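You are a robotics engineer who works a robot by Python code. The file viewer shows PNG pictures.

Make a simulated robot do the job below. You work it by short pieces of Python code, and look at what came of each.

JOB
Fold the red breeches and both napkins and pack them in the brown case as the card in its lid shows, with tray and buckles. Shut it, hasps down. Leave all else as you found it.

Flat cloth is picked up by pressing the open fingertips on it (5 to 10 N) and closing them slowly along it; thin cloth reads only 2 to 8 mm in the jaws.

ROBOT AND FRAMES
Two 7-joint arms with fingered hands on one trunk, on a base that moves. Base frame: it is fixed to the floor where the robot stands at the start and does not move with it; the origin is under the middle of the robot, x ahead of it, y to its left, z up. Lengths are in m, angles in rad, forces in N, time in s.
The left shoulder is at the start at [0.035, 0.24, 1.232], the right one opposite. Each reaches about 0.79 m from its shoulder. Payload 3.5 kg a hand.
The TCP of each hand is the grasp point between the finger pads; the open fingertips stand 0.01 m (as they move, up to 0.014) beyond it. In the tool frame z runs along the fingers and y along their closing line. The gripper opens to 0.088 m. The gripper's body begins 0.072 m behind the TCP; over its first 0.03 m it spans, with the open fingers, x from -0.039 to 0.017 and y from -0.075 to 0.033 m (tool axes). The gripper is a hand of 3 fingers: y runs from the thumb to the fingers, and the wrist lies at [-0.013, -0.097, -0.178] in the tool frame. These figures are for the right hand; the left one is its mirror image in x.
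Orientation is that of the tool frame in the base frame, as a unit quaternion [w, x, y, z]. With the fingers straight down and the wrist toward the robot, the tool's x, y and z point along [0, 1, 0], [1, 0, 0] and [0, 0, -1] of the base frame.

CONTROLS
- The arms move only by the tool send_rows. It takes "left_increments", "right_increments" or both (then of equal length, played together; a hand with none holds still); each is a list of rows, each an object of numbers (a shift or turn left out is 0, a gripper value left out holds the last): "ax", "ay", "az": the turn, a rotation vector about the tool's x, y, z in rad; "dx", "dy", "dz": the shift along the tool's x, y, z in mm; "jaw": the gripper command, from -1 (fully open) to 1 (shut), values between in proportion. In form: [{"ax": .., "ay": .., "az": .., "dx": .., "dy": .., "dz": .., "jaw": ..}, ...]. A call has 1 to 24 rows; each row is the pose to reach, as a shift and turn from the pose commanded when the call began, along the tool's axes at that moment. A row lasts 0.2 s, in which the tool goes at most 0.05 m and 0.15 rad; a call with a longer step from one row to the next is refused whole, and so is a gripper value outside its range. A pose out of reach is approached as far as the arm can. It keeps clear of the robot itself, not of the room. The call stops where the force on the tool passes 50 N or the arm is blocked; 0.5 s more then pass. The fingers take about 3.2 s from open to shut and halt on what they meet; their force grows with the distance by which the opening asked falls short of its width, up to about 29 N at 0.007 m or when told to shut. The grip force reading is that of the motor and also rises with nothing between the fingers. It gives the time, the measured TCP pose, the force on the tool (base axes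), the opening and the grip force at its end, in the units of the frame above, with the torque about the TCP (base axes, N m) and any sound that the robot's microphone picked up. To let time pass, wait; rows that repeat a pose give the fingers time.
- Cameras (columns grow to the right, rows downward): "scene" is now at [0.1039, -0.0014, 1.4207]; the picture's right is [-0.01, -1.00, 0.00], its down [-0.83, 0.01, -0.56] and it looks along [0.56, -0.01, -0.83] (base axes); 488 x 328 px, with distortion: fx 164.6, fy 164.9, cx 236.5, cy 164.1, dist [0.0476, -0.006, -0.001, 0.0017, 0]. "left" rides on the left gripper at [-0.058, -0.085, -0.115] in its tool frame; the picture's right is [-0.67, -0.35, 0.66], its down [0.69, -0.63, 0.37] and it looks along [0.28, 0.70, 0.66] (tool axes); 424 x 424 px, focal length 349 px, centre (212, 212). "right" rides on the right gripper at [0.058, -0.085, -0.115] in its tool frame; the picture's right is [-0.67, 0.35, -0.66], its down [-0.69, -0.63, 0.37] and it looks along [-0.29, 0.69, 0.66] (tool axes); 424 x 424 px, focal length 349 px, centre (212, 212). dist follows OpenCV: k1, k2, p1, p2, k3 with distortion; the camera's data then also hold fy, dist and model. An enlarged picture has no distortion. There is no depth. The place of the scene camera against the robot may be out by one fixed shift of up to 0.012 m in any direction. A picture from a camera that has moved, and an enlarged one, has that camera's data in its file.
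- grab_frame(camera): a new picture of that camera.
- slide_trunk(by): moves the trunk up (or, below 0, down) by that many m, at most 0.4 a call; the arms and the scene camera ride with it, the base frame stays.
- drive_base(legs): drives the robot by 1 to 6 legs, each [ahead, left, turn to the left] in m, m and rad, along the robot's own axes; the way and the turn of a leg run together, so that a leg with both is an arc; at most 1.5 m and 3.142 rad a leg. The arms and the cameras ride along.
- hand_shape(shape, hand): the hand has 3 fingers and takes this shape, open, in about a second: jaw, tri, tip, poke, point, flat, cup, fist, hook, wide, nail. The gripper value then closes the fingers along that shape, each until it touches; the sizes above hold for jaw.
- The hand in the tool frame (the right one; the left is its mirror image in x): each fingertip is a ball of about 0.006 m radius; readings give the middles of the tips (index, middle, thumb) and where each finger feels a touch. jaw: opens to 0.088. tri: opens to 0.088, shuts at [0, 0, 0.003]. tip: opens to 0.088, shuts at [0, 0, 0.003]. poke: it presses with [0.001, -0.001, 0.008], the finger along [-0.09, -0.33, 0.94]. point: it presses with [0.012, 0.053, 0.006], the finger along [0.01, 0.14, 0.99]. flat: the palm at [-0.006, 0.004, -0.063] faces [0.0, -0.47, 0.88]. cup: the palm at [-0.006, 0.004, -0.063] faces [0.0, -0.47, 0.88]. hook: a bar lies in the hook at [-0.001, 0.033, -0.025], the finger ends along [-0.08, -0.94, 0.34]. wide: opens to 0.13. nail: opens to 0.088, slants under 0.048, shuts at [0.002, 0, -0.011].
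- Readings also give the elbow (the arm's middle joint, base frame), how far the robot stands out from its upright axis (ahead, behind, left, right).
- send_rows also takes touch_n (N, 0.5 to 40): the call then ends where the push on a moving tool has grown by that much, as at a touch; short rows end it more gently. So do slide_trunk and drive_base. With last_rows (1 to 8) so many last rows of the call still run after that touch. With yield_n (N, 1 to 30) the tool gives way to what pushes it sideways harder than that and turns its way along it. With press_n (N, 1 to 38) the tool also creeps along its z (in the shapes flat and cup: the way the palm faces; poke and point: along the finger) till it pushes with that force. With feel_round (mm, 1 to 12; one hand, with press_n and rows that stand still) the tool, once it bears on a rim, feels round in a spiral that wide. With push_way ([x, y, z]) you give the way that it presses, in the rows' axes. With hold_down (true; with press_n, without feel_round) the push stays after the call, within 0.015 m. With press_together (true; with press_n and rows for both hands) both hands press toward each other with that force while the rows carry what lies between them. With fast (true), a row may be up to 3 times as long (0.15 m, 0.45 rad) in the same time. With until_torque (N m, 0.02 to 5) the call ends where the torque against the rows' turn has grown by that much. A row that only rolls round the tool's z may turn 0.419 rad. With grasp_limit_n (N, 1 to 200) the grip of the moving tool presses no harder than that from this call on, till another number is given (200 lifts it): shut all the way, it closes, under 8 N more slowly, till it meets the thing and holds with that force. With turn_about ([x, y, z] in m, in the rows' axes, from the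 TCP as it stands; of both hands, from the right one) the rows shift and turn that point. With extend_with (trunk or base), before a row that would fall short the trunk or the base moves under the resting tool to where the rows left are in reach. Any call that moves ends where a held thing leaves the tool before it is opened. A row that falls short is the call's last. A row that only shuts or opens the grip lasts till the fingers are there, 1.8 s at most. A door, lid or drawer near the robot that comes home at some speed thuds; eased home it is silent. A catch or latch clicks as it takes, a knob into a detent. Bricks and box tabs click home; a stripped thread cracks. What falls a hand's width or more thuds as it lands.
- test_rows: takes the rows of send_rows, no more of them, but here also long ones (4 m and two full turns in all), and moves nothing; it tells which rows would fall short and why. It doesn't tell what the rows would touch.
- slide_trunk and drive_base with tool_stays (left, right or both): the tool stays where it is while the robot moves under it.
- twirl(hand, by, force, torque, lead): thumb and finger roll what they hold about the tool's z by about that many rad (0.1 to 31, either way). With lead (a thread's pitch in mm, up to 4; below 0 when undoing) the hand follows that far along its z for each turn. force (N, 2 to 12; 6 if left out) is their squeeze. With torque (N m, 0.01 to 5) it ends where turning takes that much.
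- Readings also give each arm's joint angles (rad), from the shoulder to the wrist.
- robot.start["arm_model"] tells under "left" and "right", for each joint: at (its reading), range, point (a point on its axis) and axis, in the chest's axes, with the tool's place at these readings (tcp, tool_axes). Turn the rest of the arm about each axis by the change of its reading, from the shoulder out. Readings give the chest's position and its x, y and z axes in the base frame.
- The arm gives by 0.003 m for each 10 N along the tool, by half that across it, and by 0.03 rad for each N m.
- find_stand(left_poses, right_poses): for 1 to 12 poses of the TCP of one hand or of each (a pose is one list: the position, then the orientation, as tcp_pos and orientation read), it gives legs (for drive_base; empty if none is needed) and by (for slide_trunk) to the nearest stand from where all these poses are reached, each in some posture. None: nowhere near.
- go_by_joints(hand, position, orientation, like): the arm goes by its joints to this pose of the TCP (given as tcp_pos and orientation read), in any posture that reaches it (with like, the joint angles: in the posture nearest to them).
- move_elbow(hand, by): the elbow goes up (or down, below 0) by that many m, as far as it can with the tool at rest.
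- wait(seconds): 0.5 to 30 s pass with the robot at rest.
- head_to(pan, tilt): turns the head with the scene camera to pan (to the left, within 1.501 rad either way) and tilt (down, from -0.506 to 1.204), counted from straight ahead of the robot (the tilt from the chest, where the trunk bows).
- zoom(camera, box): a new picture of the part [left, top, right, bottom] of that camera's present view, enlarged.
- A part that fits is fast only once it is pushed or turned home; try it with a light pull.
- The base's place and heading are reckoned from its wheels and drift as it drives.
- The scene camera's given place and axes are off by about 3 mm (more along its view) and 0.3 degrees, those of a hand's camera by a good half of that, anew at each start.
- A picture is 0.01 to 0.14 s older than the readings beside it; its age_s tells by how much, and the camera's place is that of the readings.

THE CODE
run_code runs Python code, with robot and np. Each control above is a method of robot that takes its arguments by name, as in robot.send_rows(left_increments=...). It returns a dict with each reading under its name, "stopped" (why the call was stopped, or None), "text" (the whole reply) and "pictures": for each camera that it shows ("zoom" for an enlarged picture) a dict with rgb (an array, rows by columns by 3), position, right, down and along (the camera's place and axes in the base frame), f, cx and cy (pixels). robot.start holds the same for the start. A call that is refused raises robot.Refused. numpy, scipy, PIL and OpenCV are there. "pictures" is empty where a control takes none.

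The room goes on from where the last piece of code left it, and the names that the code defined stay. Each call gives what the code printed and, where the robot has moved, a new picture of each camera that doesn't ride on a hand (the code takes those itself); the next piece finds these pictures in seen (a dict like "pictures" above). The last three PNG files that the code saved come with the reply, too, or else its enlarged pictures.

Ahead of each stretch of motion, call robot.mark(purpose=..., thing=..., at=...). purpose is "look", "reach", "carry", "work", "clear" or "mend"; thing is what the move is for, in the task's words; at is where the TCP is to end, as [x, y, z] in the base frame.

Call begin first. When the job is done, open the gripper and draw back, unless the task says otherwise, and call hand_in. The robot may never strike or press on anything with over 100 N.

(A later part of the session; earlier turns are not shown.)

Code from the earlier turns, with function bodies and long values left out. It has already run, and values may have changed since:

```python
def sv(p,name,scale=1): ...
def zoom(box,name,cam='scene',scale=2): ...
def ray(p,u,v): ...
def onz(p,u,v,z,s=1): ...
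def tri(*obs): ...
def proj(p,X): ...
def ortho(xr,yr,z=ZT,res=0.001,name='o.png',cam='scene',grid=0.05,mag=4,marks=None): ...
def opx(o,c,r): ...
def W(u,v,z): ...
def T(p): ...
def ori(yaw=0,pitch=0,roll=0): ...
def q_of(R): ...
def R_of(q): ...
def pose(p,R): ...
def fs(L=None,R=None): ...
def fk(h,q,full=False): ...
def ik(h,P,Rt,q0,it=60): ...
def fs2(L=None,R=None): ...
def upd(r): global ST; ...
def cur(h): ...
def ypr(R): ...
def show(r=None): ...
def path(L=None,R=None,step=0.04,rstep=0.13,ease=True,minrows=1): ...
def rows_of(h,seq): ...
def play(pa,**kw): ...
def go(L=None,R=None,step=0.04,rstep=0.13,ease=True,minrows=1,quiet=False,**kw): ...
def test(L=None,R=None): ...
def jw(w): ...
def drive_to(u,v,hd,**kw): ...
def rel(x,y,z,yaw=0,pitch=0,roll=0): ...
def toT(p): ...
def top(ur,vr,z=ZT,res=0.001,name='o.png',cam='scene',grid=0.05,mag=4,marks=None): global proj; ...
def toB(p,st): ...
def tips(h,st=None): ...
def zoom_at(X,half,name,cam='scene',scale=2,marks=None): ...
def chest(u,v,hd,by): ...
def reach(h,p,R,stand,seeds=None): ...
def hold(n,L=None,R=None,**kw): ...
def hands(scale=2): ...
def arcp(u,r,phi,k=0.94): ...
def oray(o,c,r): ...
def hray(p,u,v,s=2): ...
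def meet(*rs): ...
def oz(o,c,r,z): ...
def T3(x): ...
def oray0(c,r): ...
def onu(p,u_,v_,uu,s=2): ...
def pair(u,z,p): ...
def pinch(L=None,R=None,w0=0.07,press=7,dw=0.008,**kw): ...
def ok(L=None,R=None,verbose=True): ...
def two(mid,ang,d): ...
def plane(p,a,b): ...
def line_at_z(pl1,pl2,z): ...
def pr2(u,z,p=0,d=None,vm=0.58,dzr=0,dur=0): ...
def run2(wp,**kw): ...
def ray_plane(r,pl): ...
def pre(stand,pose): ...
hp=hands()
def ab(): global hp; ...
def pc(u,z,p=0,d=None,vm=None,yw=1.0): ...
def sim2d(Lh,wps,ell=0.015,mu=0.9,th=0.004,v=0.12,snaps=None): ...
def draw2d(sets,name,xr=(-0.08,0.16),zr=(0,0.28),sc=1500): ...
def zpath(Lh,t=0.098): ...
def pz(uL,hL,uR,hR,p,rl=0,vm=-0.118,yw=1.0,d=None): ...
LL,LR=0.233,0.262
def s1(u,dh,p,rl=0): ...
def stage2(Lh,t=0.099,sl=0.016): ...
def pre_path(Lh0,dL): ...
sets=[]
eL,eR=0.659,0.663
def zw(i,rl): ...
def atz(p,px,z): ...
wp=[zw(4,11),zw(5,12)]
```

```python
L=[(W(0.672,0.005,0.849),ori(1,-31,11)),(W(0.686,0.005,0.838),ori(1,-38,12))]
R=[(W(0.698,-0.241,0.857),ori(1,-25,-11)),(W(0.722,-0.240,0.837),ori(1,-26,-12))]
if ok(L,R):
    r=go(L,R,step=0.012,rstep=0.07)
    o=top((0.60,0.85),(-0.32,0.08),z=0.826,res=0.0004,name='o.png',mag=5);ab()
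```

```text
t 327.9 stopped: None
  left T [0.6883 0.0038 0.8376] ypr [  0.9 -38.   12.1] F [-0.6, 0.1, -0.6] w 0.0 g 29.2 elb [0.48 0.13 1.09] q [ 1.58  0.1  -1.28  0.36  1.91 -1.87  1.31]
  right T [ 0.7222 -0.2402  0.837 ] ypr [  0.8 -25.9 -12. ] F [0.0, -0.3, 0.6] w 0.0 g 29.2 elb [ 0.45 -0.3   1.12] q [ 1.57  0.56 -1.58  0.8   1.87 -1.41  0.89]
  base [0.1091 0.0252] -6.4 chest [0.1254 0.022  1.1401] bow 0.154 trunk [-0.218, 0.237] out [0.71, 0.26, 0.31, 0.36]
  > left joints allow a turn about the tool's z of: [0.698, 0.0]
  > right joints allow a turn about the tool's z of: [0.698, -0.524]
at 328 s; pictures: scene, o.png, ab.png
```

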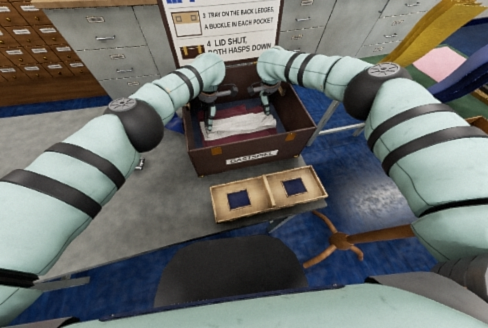

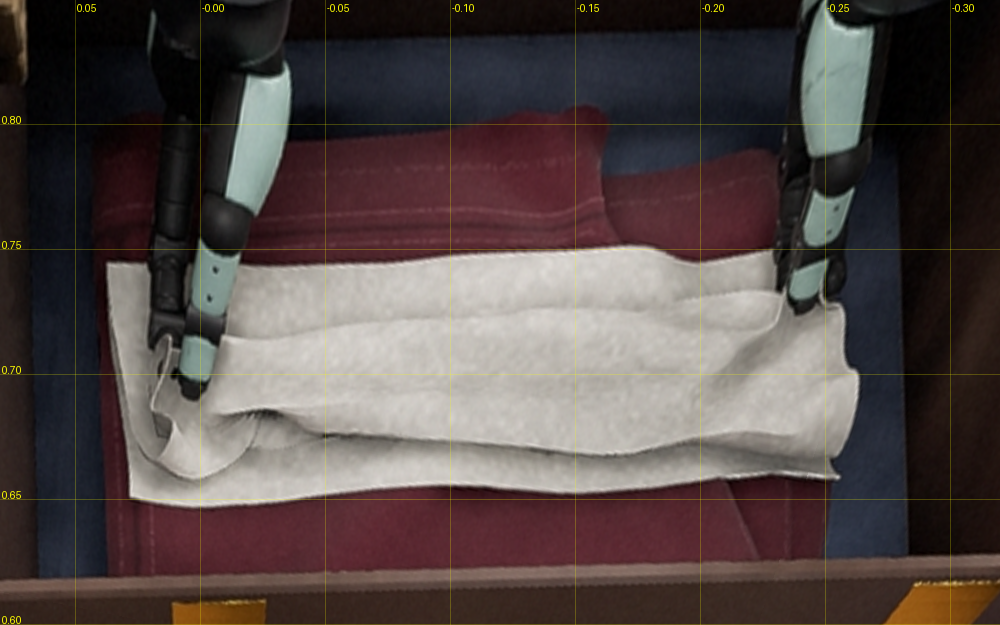

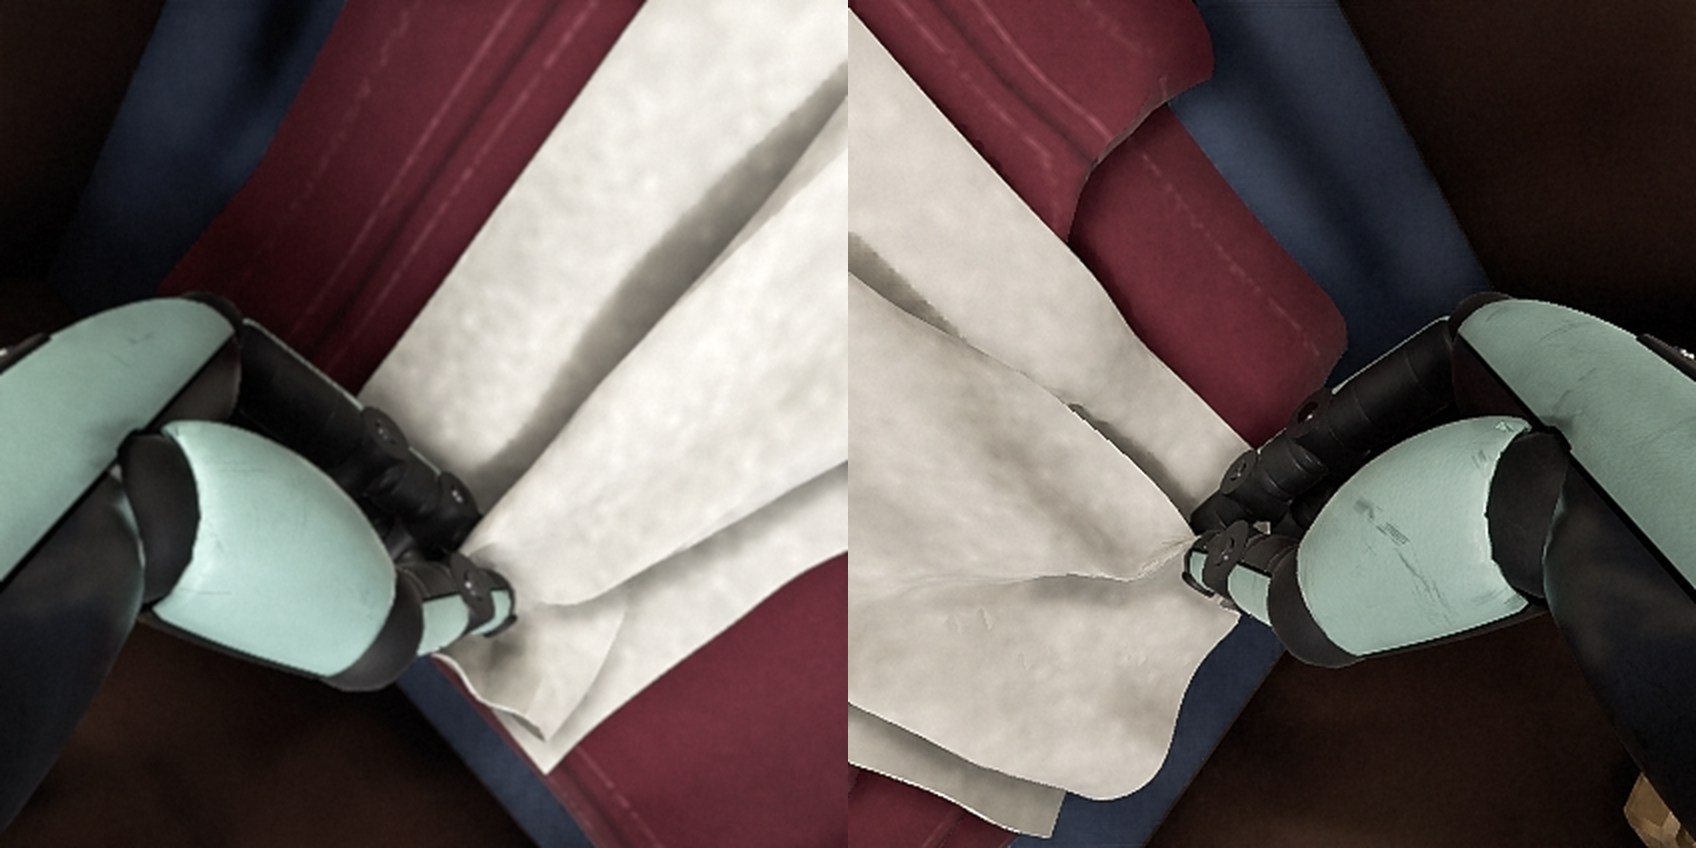

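```python
st=(0.1091,0.0252,-6.4,-0.09)
for z in (1.28,1.33):
  for yw in (0,30,60):
    print('R',z,yw,reach('right',W(0.68,-0.14,z),ori(yw,0,-45),st))
for yw in (0,30,60):
  for rl in (-45,-65,-88):
    a=np.radians(yw);p=W(0.68-0.09*np.sin(a),-0.14+0.09*np.cos(a),1.06)
    print('L',yw,rl,reach('left',p,ori(yw,0,rl),st))
```

```text
R 1.28 0 (0.7, np.float64(0.558), 0.6, 0.098, array([ 0.4 , -0.23,  1.34]), array([ 2.29,  0.58, -1.45,  1.1 ,  1.97, -2.27,  1.25]))
R 1.28 30 (0.7, np.float64(0.502), 0.6, 0.134, array([ 0.43, -0.3 ,  1.25]), array([ 1.9 ,  0.68, -0.78,  1.46,  1.63, -2.26,  0.81]))
R 1.28 60 (0.7, np.float64(0.482), 0.91, 0.163, array([ 0.37, -0.37,  1.3 ]), array([ 2.05,  1.03, -1.14,  1.58,  1.82, -1.41,  0.1 ]))
R 1.33 0 (0.7, np.float64(0.584), 0.6, 0.086, array([ 0.39, -0.21,  1.35]), array([ 2.37,  0.51, -1.44,  0.88,  1.97, -2.26,  1.08]))
R 1.33 30 (0.7, np.float64(0.532), 0.53, 0.121, array([ 0.43, -0.27,  1.27]), array([ 1.99,  0.61, -0.69,  1.29,  1.63, -2.33,  0.72]))
R 1.33 60 (0.7, np.float64(0.512), 0.81, 0.153, array([ 0.37, -0.36,  1.32]), array([ 2.16,  0.98, -1.14,  1.41,  1.93, -1.48,  0.03]))
L 0 -45 (0.7, np.float64(0.426), 0.73, 0.157, array([0.48, 0.31, 1.03]), array([ 1.15,  0.54, -0.54,  1.78,  1.19, -1.53,  1.89]))
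L 0 -65 (0.7, np.float64(0.412), 0.68, 0.143, array([0.44, 0.31, 0.96]), array([ 0.92,  0.44, -0.38,  1.83,  1.05, -1.21,  1.76]))
L 0 -88 (0.7, np.float64(0.417), 0.66, 0.11, array([0.39, 0.28, 0.9 ]), array([ 0.71,  0.25, -0.24,  1.79,  1.03, -0.82,  1.5 ]))
L 30 -45 (np.float64(0.66), np.float64(0.384), 0.36, 0.074, array([0.42, 0.16, 0.95]), array([ 0.98, -0.04, -0.39,  1.96,  0.68, -2.32,  2.38]))
L 30 -65 (0.7, np.float64(0.352), 0.42, 0.109, array([0.42, 0.24, 0.93]), array([ 0.9 ,  0.23, -0.59,  2.09,  0.49, -1.84,  2.57]))
L 30 -88 (0.7, np.float64(0.351), 0.44, 0.066, array([0.34, 0.23, 0.87]), array([ 0.58,  0.06, -0.52,  2.08, -0.08, -1.16,  2.38]))
L 60 -45 (np.float64(0.21), np.float64(0.442), 0.03, 0.03, array([0.37, 0.07, 0.96]), array([ 1.04, -0.37, -0.48,  1.69,  0.38, -2.76,  2.97]))
L 60 -65 (np.float64(0.26), np.float64(0.413), 0.06, 0.034, array([0.37, 0.11, 0.93]), array([ 0.9 , -0.24, -0.69,  1.82,  0.01, -2.34,  2.94]))
L 60 -88 (np.float64(0.15), np.float64(0.411), 0.03, 0.02, array([0.33, 0.14, 0.89]), array([ 0.69, -0.21, -0.79,  1.81, -0.58, -1.79,  2.97]))
at 328 s; pictures: none, as the robot has not moved
```

```python
j45=jw(0.045)
L=[(W(0.69,0.0,0.90),ori(1,-28,8),j45),(W(0.665,0.01,1.0),ori(2,-12,-5),j45),(W(0.63,0.05,1.07),ori(6,-3,-30),j45),(W(0.61,0.06,1.09),ori(10,0,-52),j45)]
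R=[(W(0.715,-0.23,0.89),ori(2,-18,-14)),(W(0.70,-0.20,1.02),ori(6,-8,-24)),(W(0.685,-0.17,1.18),ori(14,-2,-36)),(W(0.675,-0.16,1.31),ori(20,0,-45))]
robot.mark(purpose='mend',thing='white napkin',at=[float(x) for x in R[-1][0]])
if ok(L,R):
    hold(1,L=jw(0.025))
    r=go(L,R,step=0.03)
    zoom_at(W(0.67,-0.14,1.08),110,'z.png',scale=2);ab()
```

```text
t 329.2 stopped: None
  left T [0.6882 0.004  0.8379] ypr [  0.9 -37.8  12.1] F [-1.4, 0.7, 1.1] w 0.0246 g 0.2 elb [0.48 0.13 1.09] q [ 1.58  0.1  -1.28  0.36  1.91 -1.87  1.31]
  right T [ 0.7215 -0.2407  0.8372] ypr [  0.8 -25.9 -12. ] F [0.0, -0.7, 0.6] w 0.0 g 29.0 elb [ 0.45 -0.3   1.12] q [ 1.57  0.56 -1.59  0.8   1.87 -1.41  0.89]
  base [0.1091 0.0252] -6.4 chest [0.1251 0.0221 1.1401] bow 0.154 trunk [-0.218, 0.237] out [0.71, 0.26, 0.31, 0.36]
  > left_mean force: [-1.01, 0.41, 0.11]
  > right_mean force: [-0.02, -0.51, 0.64]
  > left joints allow a turn about the tool's z of: [0.698, 0.0]
t 334.0 stopped: None
  left T [0.6087 0.0611 1.0899] ypr [ 10.1  -0.2 -51.8] F [-0.6, -1.2, -3.2] w 0.0458 g 0.0 elb [0.42 0.47 1.14] q [ 1.22  1.25 -0.79  2.32  1.2  -1.22  2.45]
  right T [ 0.6751 -0.1596  1.3103] ypr [ 20.   -0.3 -45. ] F [0.8, 1.0, -2.6] w 0.0 g 28.8 elb [ 0.37 -0.3   1.36] q [ 2.38  0.82 -1.5   1.34  1.9  -1.88  0.83]
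  base [0.1091 0.0252] -6.4 chest [0.1244 0.0237 1.1398] bow 0.153 trunk [-0.218, 0.237] out [0.62, 0.26, 0.54, 0.36]
  > left joints allow a turn about the tool's z of: [6.283, -0.524]
  > right joints allow a turn about the tool's z of: [1.745, -1.047]
at 336 s; pictures: scene, z.png, ab.png
```

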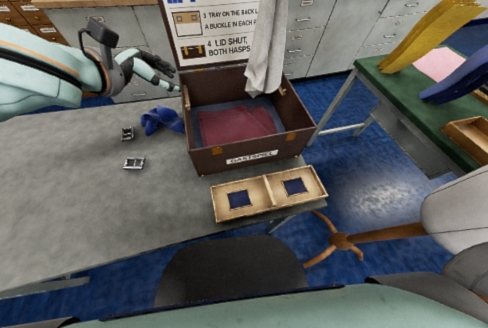

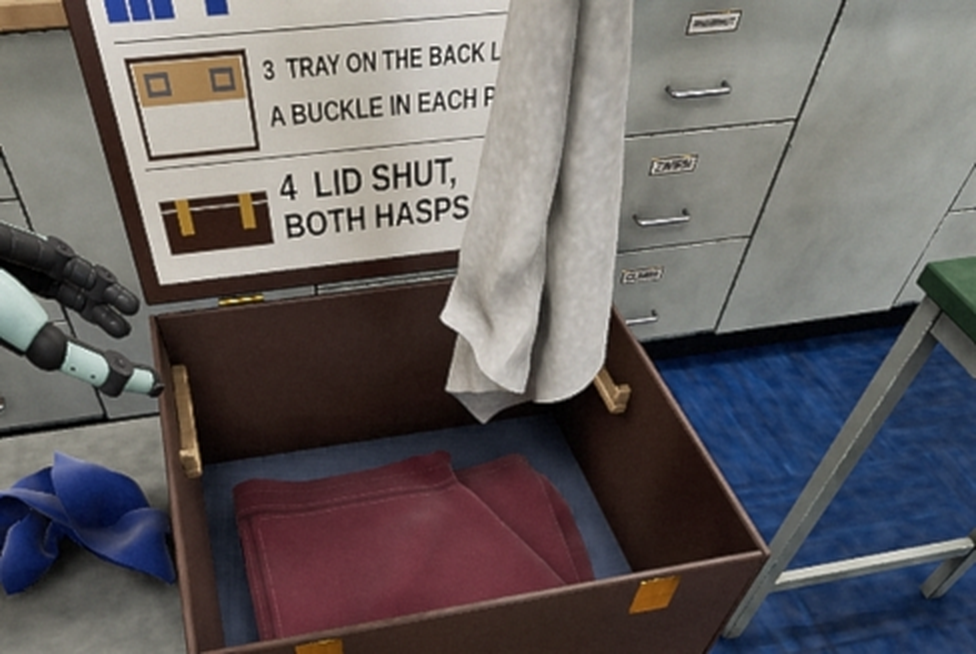

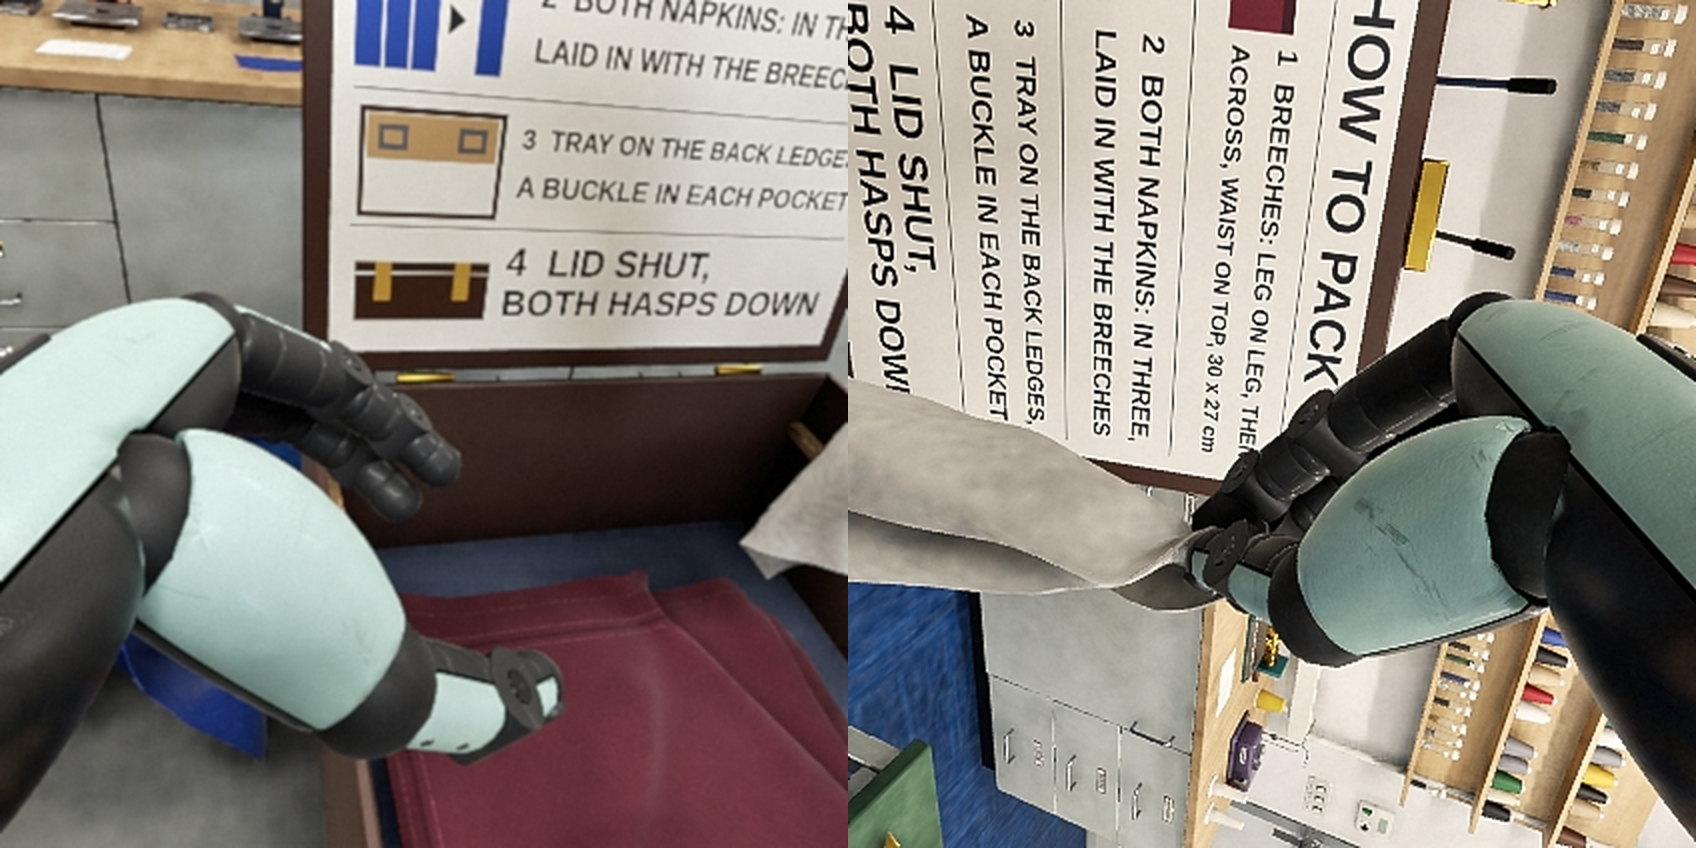

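```python
z=zoom_at(W(0.67,-0.14,1.08),110,'z.png',scale=2)
for uu in (0.63,0.66,0.69): print(onu(z,441,317,uu),onu(z,447,390,uu),onu(z,485,424,uu))
print(meet(hray(z,447,390),hray(hp['left'],742,543)),meet(hray(z,485,424),hray(hp['left'],768,578)))
z2=zoom_at(W(0.66,-0.16,1.03),42,'z0.png',scale=2)
```

```text
[ 0.63  -0.101  1.075] [ 0.63  -0.107  1.029] [ 0.63  -0.133  1.001]
[ 0.66  -0.109  1.056] [ 0.66  -0.115  1.006] [ 0.66  -0.144  0.976]
[ 0.69  -0.117  1.036] [ 0.69  -0.124  0.983] [ 0.69  -0.155  0.95 ]
(array([ 0.7084, -0.1284,  0.9655]), [0.0031, 0.0031]) (array([ 0.7101, -0.1612,  0.9308]), [0.0023, 0.0023])
at 336 s; pictures: z.png, z0.png
```

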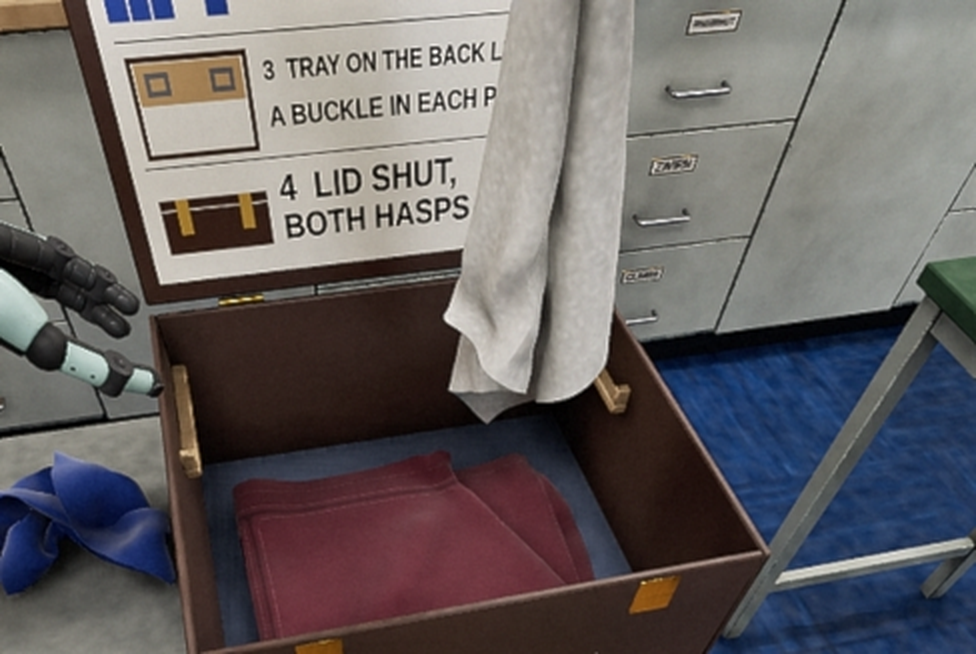

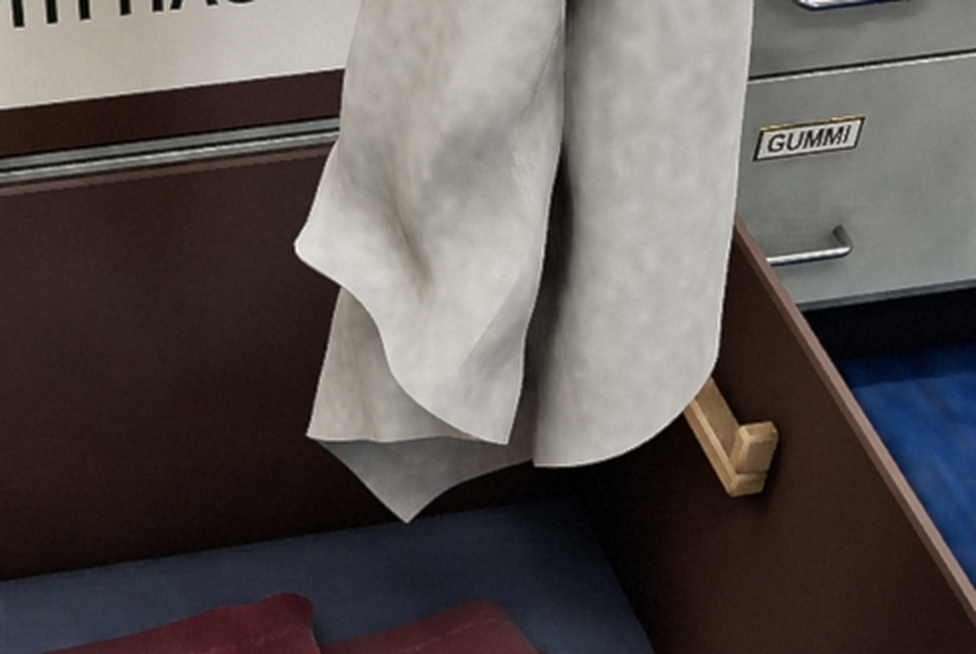

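```python
L=[(W(0.675,-0.035,1.075),ori(-18,0,-66),j45)]
robot.mark(purpose='reach',thing='white napkin',at=[float(x) for x in W(0.665,-0.125,1.055)])
if ok(L,None):
    r=go(L,None,step=0.03)
    z2=zoom_at(W(0.66,-0.12,1.05),42,'z0.png',scale=2);ab()
```

```text
t 337.3 stopped: None
  left T [ 0.6754 -0.0353  1.0765] ypr [-18.6   0.8 -66.2] F [-1.3, -0.2, -4.0] w 0.0454 g 0.0 elb [0.47 0.39 1.09] q [ 1.23  0.9  -0.85  1.69  1.75 -0.63  1.24]
  right T [ 0.6751 -0.16    1.3103] ypr [ 19.9  -0.1 -45. ] F [-0.4, 2.4, -3.2] w 0.0 g 29.1 elb [ 0.37 -0.3   1.36] q [ 2.38  0.82 -1.5   1.34  1.9  -1.88  0.84]
  base [0.1091 0.0252] -6.4 chest [0.125  0.0233 1.1398] bow 0.154 trunk [-0.218, 0.237] out [0.64, 0.26, 0.48, 0.36]
  > left joints allow a turn about the tool's z of: [1.92, -1.92]
at 337 s; pictures: scene, z0.png, ab.png
```

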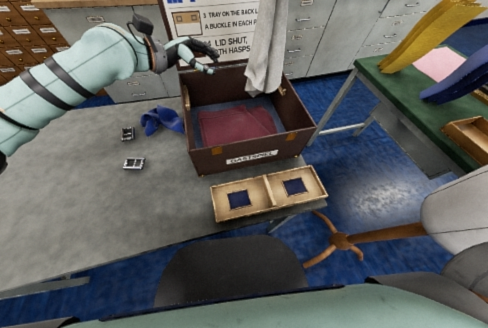

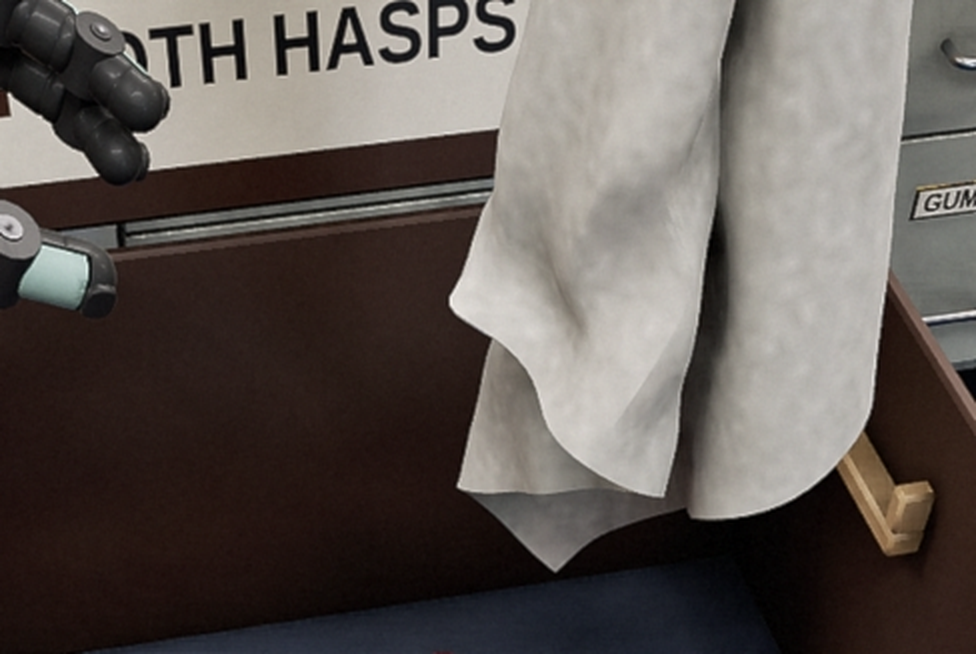

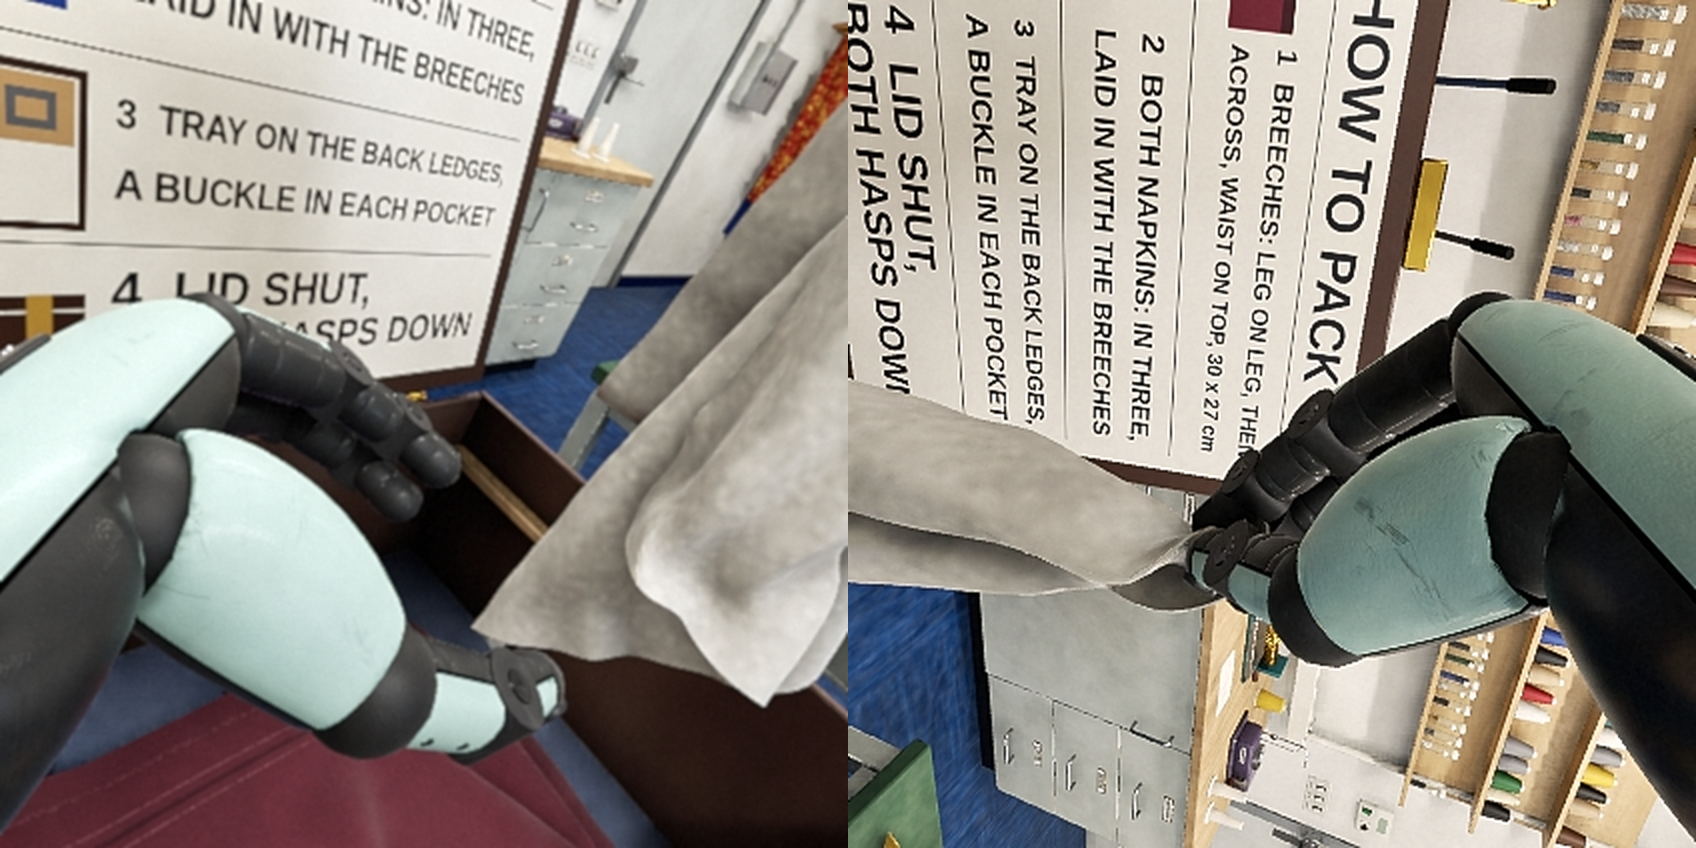

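```python
A=T(cur('right')[0]);print('A',A)
for nm,a,b in (('F3',(458,487),(472,627)),('F1',(451,303),(635,585)),('F2',(665,496),(765,705))):
    m=meet(hray(z2,*a),hray(hp['left'],*b));print(nm,m,np.linalg.norm(m[0]-A).round(3))
def onsph(p,px,C,rad):
    o_,d_=hray(p,*px);b=d_@(o_-C);c=(o_-C)@(o_-C)-rad**2;D=b*b-c
    return None if D<0 else [(o_+d_*t).round(3) for t in (-b-np.sqrt(D),-b+np.sqrt(D))]
for rad in (0.27,0.28,0.29): print(rad,onsph(hp['left'],(597,390),A,rad))
o_,d_=hray(hp['left'],597,390);print([(o_+d_*t).round(3).tolist() for t in (0.24,0.27,0.30,0.33)])
z=robot.zoom(camera='left',box=[260,100,424,264])['pictures']['zoom'];sv(z,'z.png',2)
```

```text
A [ 0.6751 -0.16    1.3103]
F3 (array([ 0.7045, -0.1271,  0.9722]), [0.0018, 0.0018]) 0.341
F1 (array([ 0.66  , -0.1103,  1.0541]), [0.0015, 0.0015]) 0.261
F2 (array([ 0.6155, -0.1504,  1.0296]), [0.003, 0.003]) 0.287
0.27 [array([0.62 , 0.067, 1.175]), array([ 0.743, -0.2  ,  1.052])]
0.28 [array([0.614, 0.081, 1.181]), array([ 0.75 , -0.214,  1.046])]
0.29 [array([0.608, 0.094, 1.187]), array([ 0.756, -0.227,  1.04 ])]
[[0.712, -0.132, 1.084], [0.723, -0.157, 1.072], [0.735, -0.182, 1.061], [0.747, -0.207, 1.049]]
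at 337 s; pictures: z.png
```

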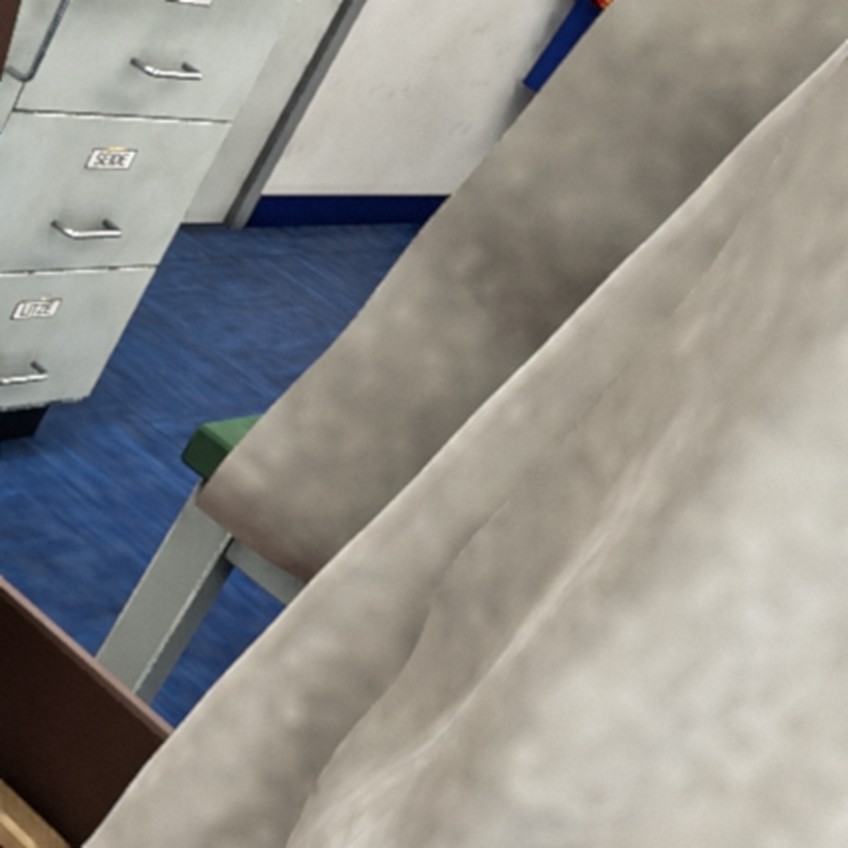

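```python
R=[(W(0.66,-0.165,1.325),ori(62,0,-42)),(W(0.64,-0.165,1.33),ori(105,0,-38))]
L=[(W(0.665,-0.01,1.085),ori(-14,0,-66),j45),(W(0.665,-0.005,1.09),ori(-12,0,-66),j45)]
robot.mark(purpose='mend',thing='white napkin',at=[float(x) for x in R[-1][0]])
if ok(L,R):
    r=go(L,R,step=0.03,rstep=0.10)
    z2=zoom_at(W(0.66,-0.12,1.07),52,'z0.png',scale=2);ab()
```

```text
t 341.7 stopped: None
  left T [ 0.6651 -0.0059  1.0892] ypr [-11.7  -0.2 -65.9] F [-0.4, -1.5, -3.4] w 0.0454 g 0.1 elb [0.45 0.42 1.1 ] q [ 1.21  1.03 -0.85  1.84  1.54 -0.6   1.54]
  right T [ 0.6402 -0.1652  1.3299] ypr [ 1.051e+02 -1.000e-01 -3.770e+01] F [2.9, 1.3, -1.0] w 0.0 g 28.7 elb [ 0.37 -0.38  1.29] q [ 1.98  1.01 -0.85  1.14  2.7  -1.8  -0.75]
  base [0.1091 0.0252] -6.4 chest [0.1243 0.023  1.1412] bow 0.152 trunk [-0.218, 0.237] out [0.62, 0.26, 0.5, 0.44]
  > left joints allow a turn about the tool's z of: [0.175, -1.745]
  > right joints allow a turn about the tool's z of: [3.665, -0.349]
at 343 s; pictures: scene, z0.png, ab.png
```

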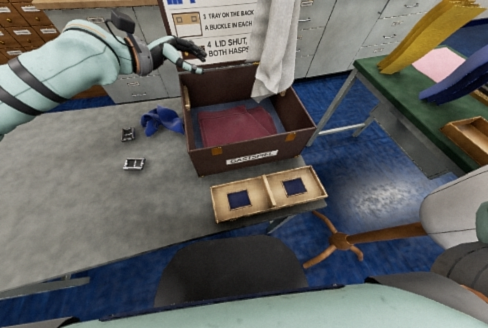

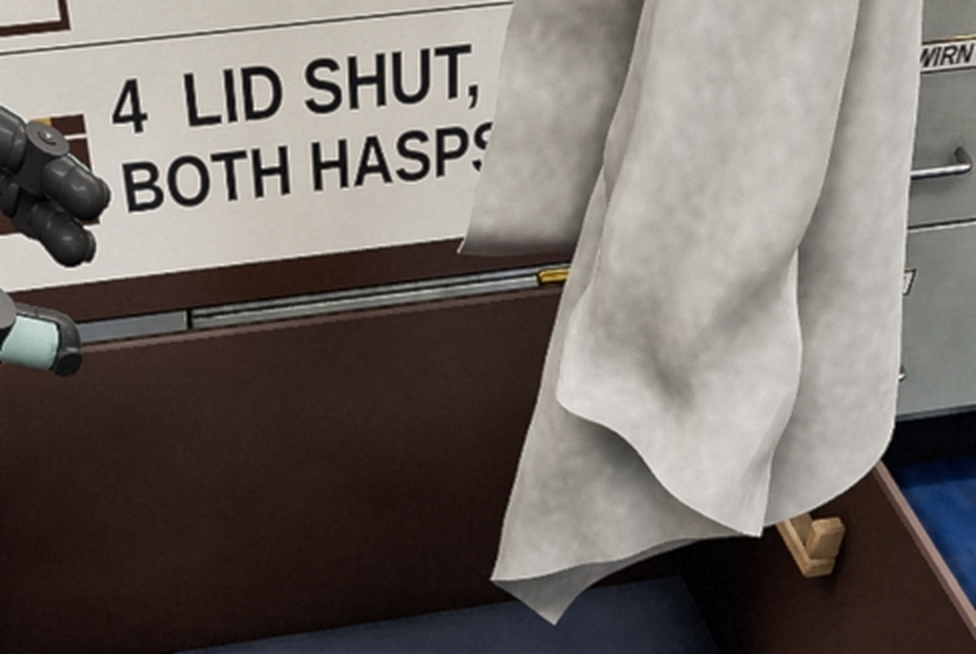

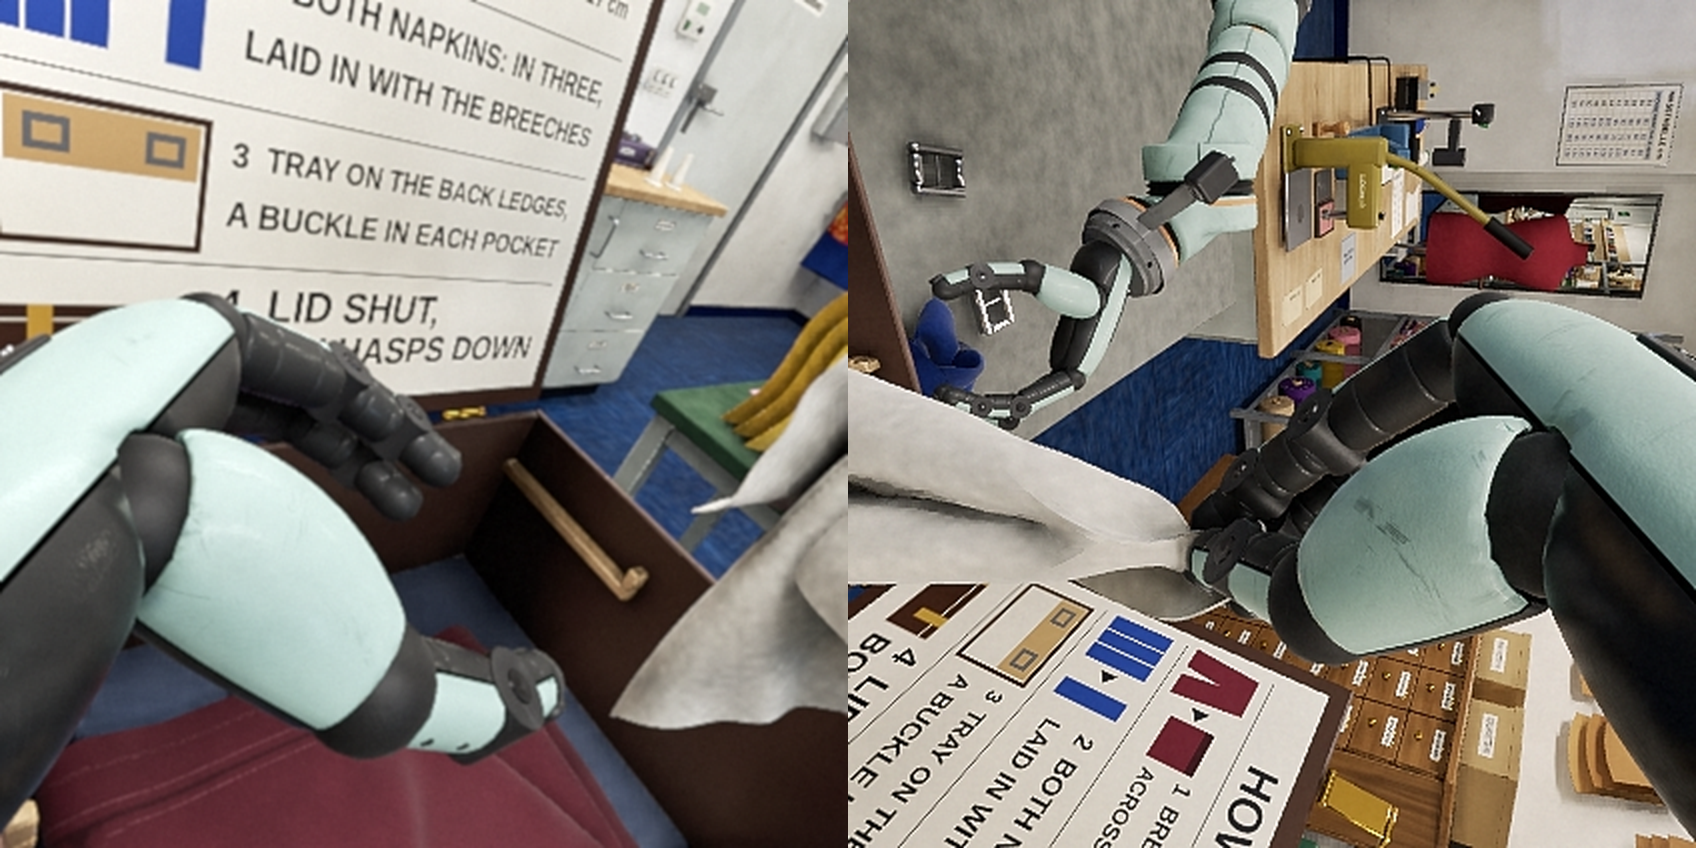

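```python
D=meet(hray(z2,459,253),hray(hp['left'],693,512));print('D',D)
def edge_match(pa,ptsA,pb,polyB):
    out=[]
    poly=np.array(polyB,float);dense=np.concatenate([np.linspace(poly[i],poly[i+1],30) for i in range(len(poly)-1)])
    for a in ptsA:
        best=min((meet(hray(pa,*a),hray(pb,*b)) for b in dense),key=lambda m:m[1][0]);out.append(best);print(a,best)
    return out
edge_match(z2,[(470,215),(485,160),(500,70)],hp['left'],[(693,512),(735,495),(762,452),(800,405),(848,355)])
edge_match(z2,[(520,256),(575,256)],hp['left'],[(693,512),(735,506),(765,502),(780,515)])
z=robot.zoom(camera='left',box=[324,190,424,290])['pictures']['zoom'];sv(z,'z.png',2)
```

```text
D (array([ 0.6672, -0.1118,  1.0821]), [0.0025, 0.0025])
(470, 215) (array([ 0.6605, -0.1129,  1.0979]), [0.0, 0.0])
(485, 160) (array([ 0.6628, -0.1166,  1.1094]), [0.0001, 0.0001])
(500, 70) (array([ 0.6629, -0.1189,  1.1293]), [0.0, 0.0])
(520, 256) (array([ 0.6591, -0.1269,  1.087 ]), [0.0, 0.0])
(575, 256) (array([ 0.6601, -0.1424,  1.0844]), [0.0004, 0.0004])
at 345 s; pictures: z.png
```

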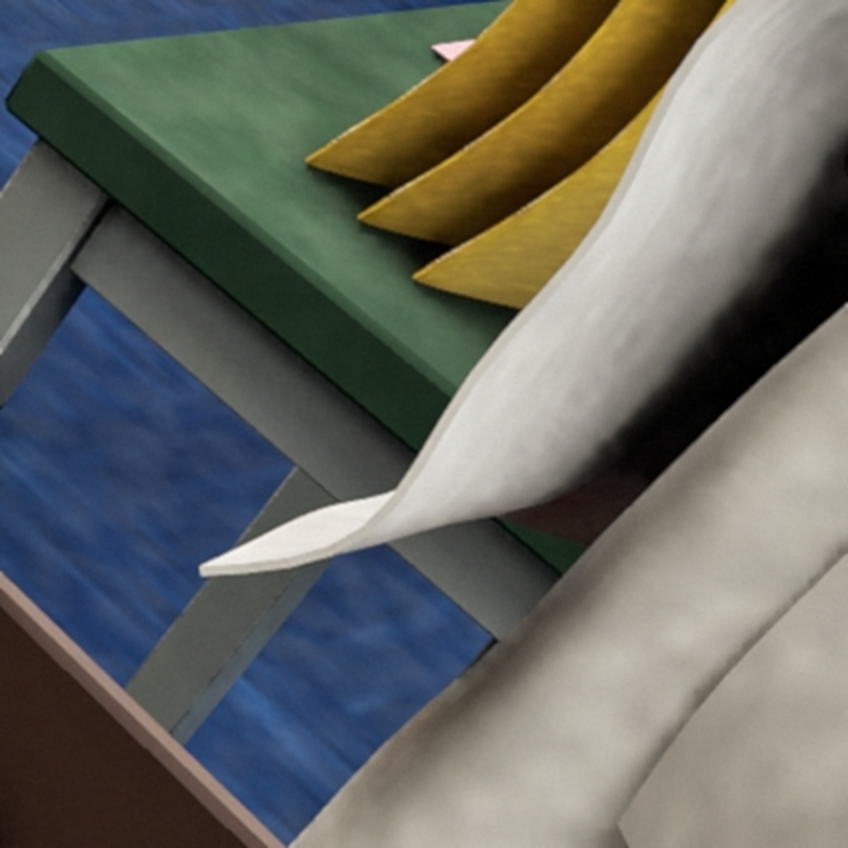

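```python
print('F3',meet(hray(z2,492,580),hray(hp['left'],612,716)))
edge_match(z2,[(525,450),(550,340),(578,245),(600,185)],hp['left'],[(612,716),(660,645),(700,595),(750,545),(800,495),(848,452)])
print('F1',meet(hray(z2,560,405),hray(hp['left'],795,575)))
```

```text
F3 (array([ 0.6481, -0.1218,  0.9913]), [0.0039, 0.0039])
(525, 450) (array([ 0.6534, -0.1318,  1.0346]), [0.0, 0.0])
(550, 340) (array([ 0.6532, -0.1357,  1.0667]), [0.0001, 0.0001])
(578, 245) (array([ 0.6526, -0.1403,  1.0917]), [0.0002, 0.0002])
(600, 185) (array([ 0.6518, -0.1439,  1.1065]), [0.0001, 0.0001])
F1 (array([ 0.6342, -0.1354,  1.0682]), [0.0069, 0.0069])
at 345 s; pictures: none, as the robot has not moved
```

```python
j42=jw(0.042)
L=[(W(0.665,-0.075,1.096),ori(-8,0,-74),j42),(W(0.664,-0.123,1.094),ori(-8,0,-76),j42)]
robot.mark(purpose='reach',thing='white napkin',at=[float(x) for x in L[-1][0]])
if ok(L,None):
    r=go(L,None,step=0.022)
    z2=zoom_at(W(0.66,-0.12,1.08),30,'z0.png',scale=2);ab()
```

```text
t 346.3 stopped: None
  left T [ 0.6638 -0.1228  1.0938] ypr [ -7.4  -0.2 -75.9] F [-0.3, -0.4, -3.6] w 0.0422 g 0.0 elb [0.48 0.32 1.05] q [ 1.21  0.63 -0.81  1.73  0.96 -0.66  2.03]
  right T [ 0.64   -0.1659  1.3299] ypr [ 1.049e+02  1.000e-01 -3.770e+01] F [2.9, 2.6, -2.3] w 0.0 g 29.1 elb [ 0.37 -0.38  1.29] q [ 1.98  1.01 -0.85  1.14  2.7  -1.8  -0.75]
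  base [0.1091 0.0252] -6.4 chest [0.1245 0.0225 1.1406] bow 0.153 trunk [-0.218, 0.237] out [0.63, 0.26, 0.41, 0.45]
  > left joints allow a turn about the tool's z of: [2.269, -1.92]
at 346 s; pictures: scene, z0.png, ab.png
```

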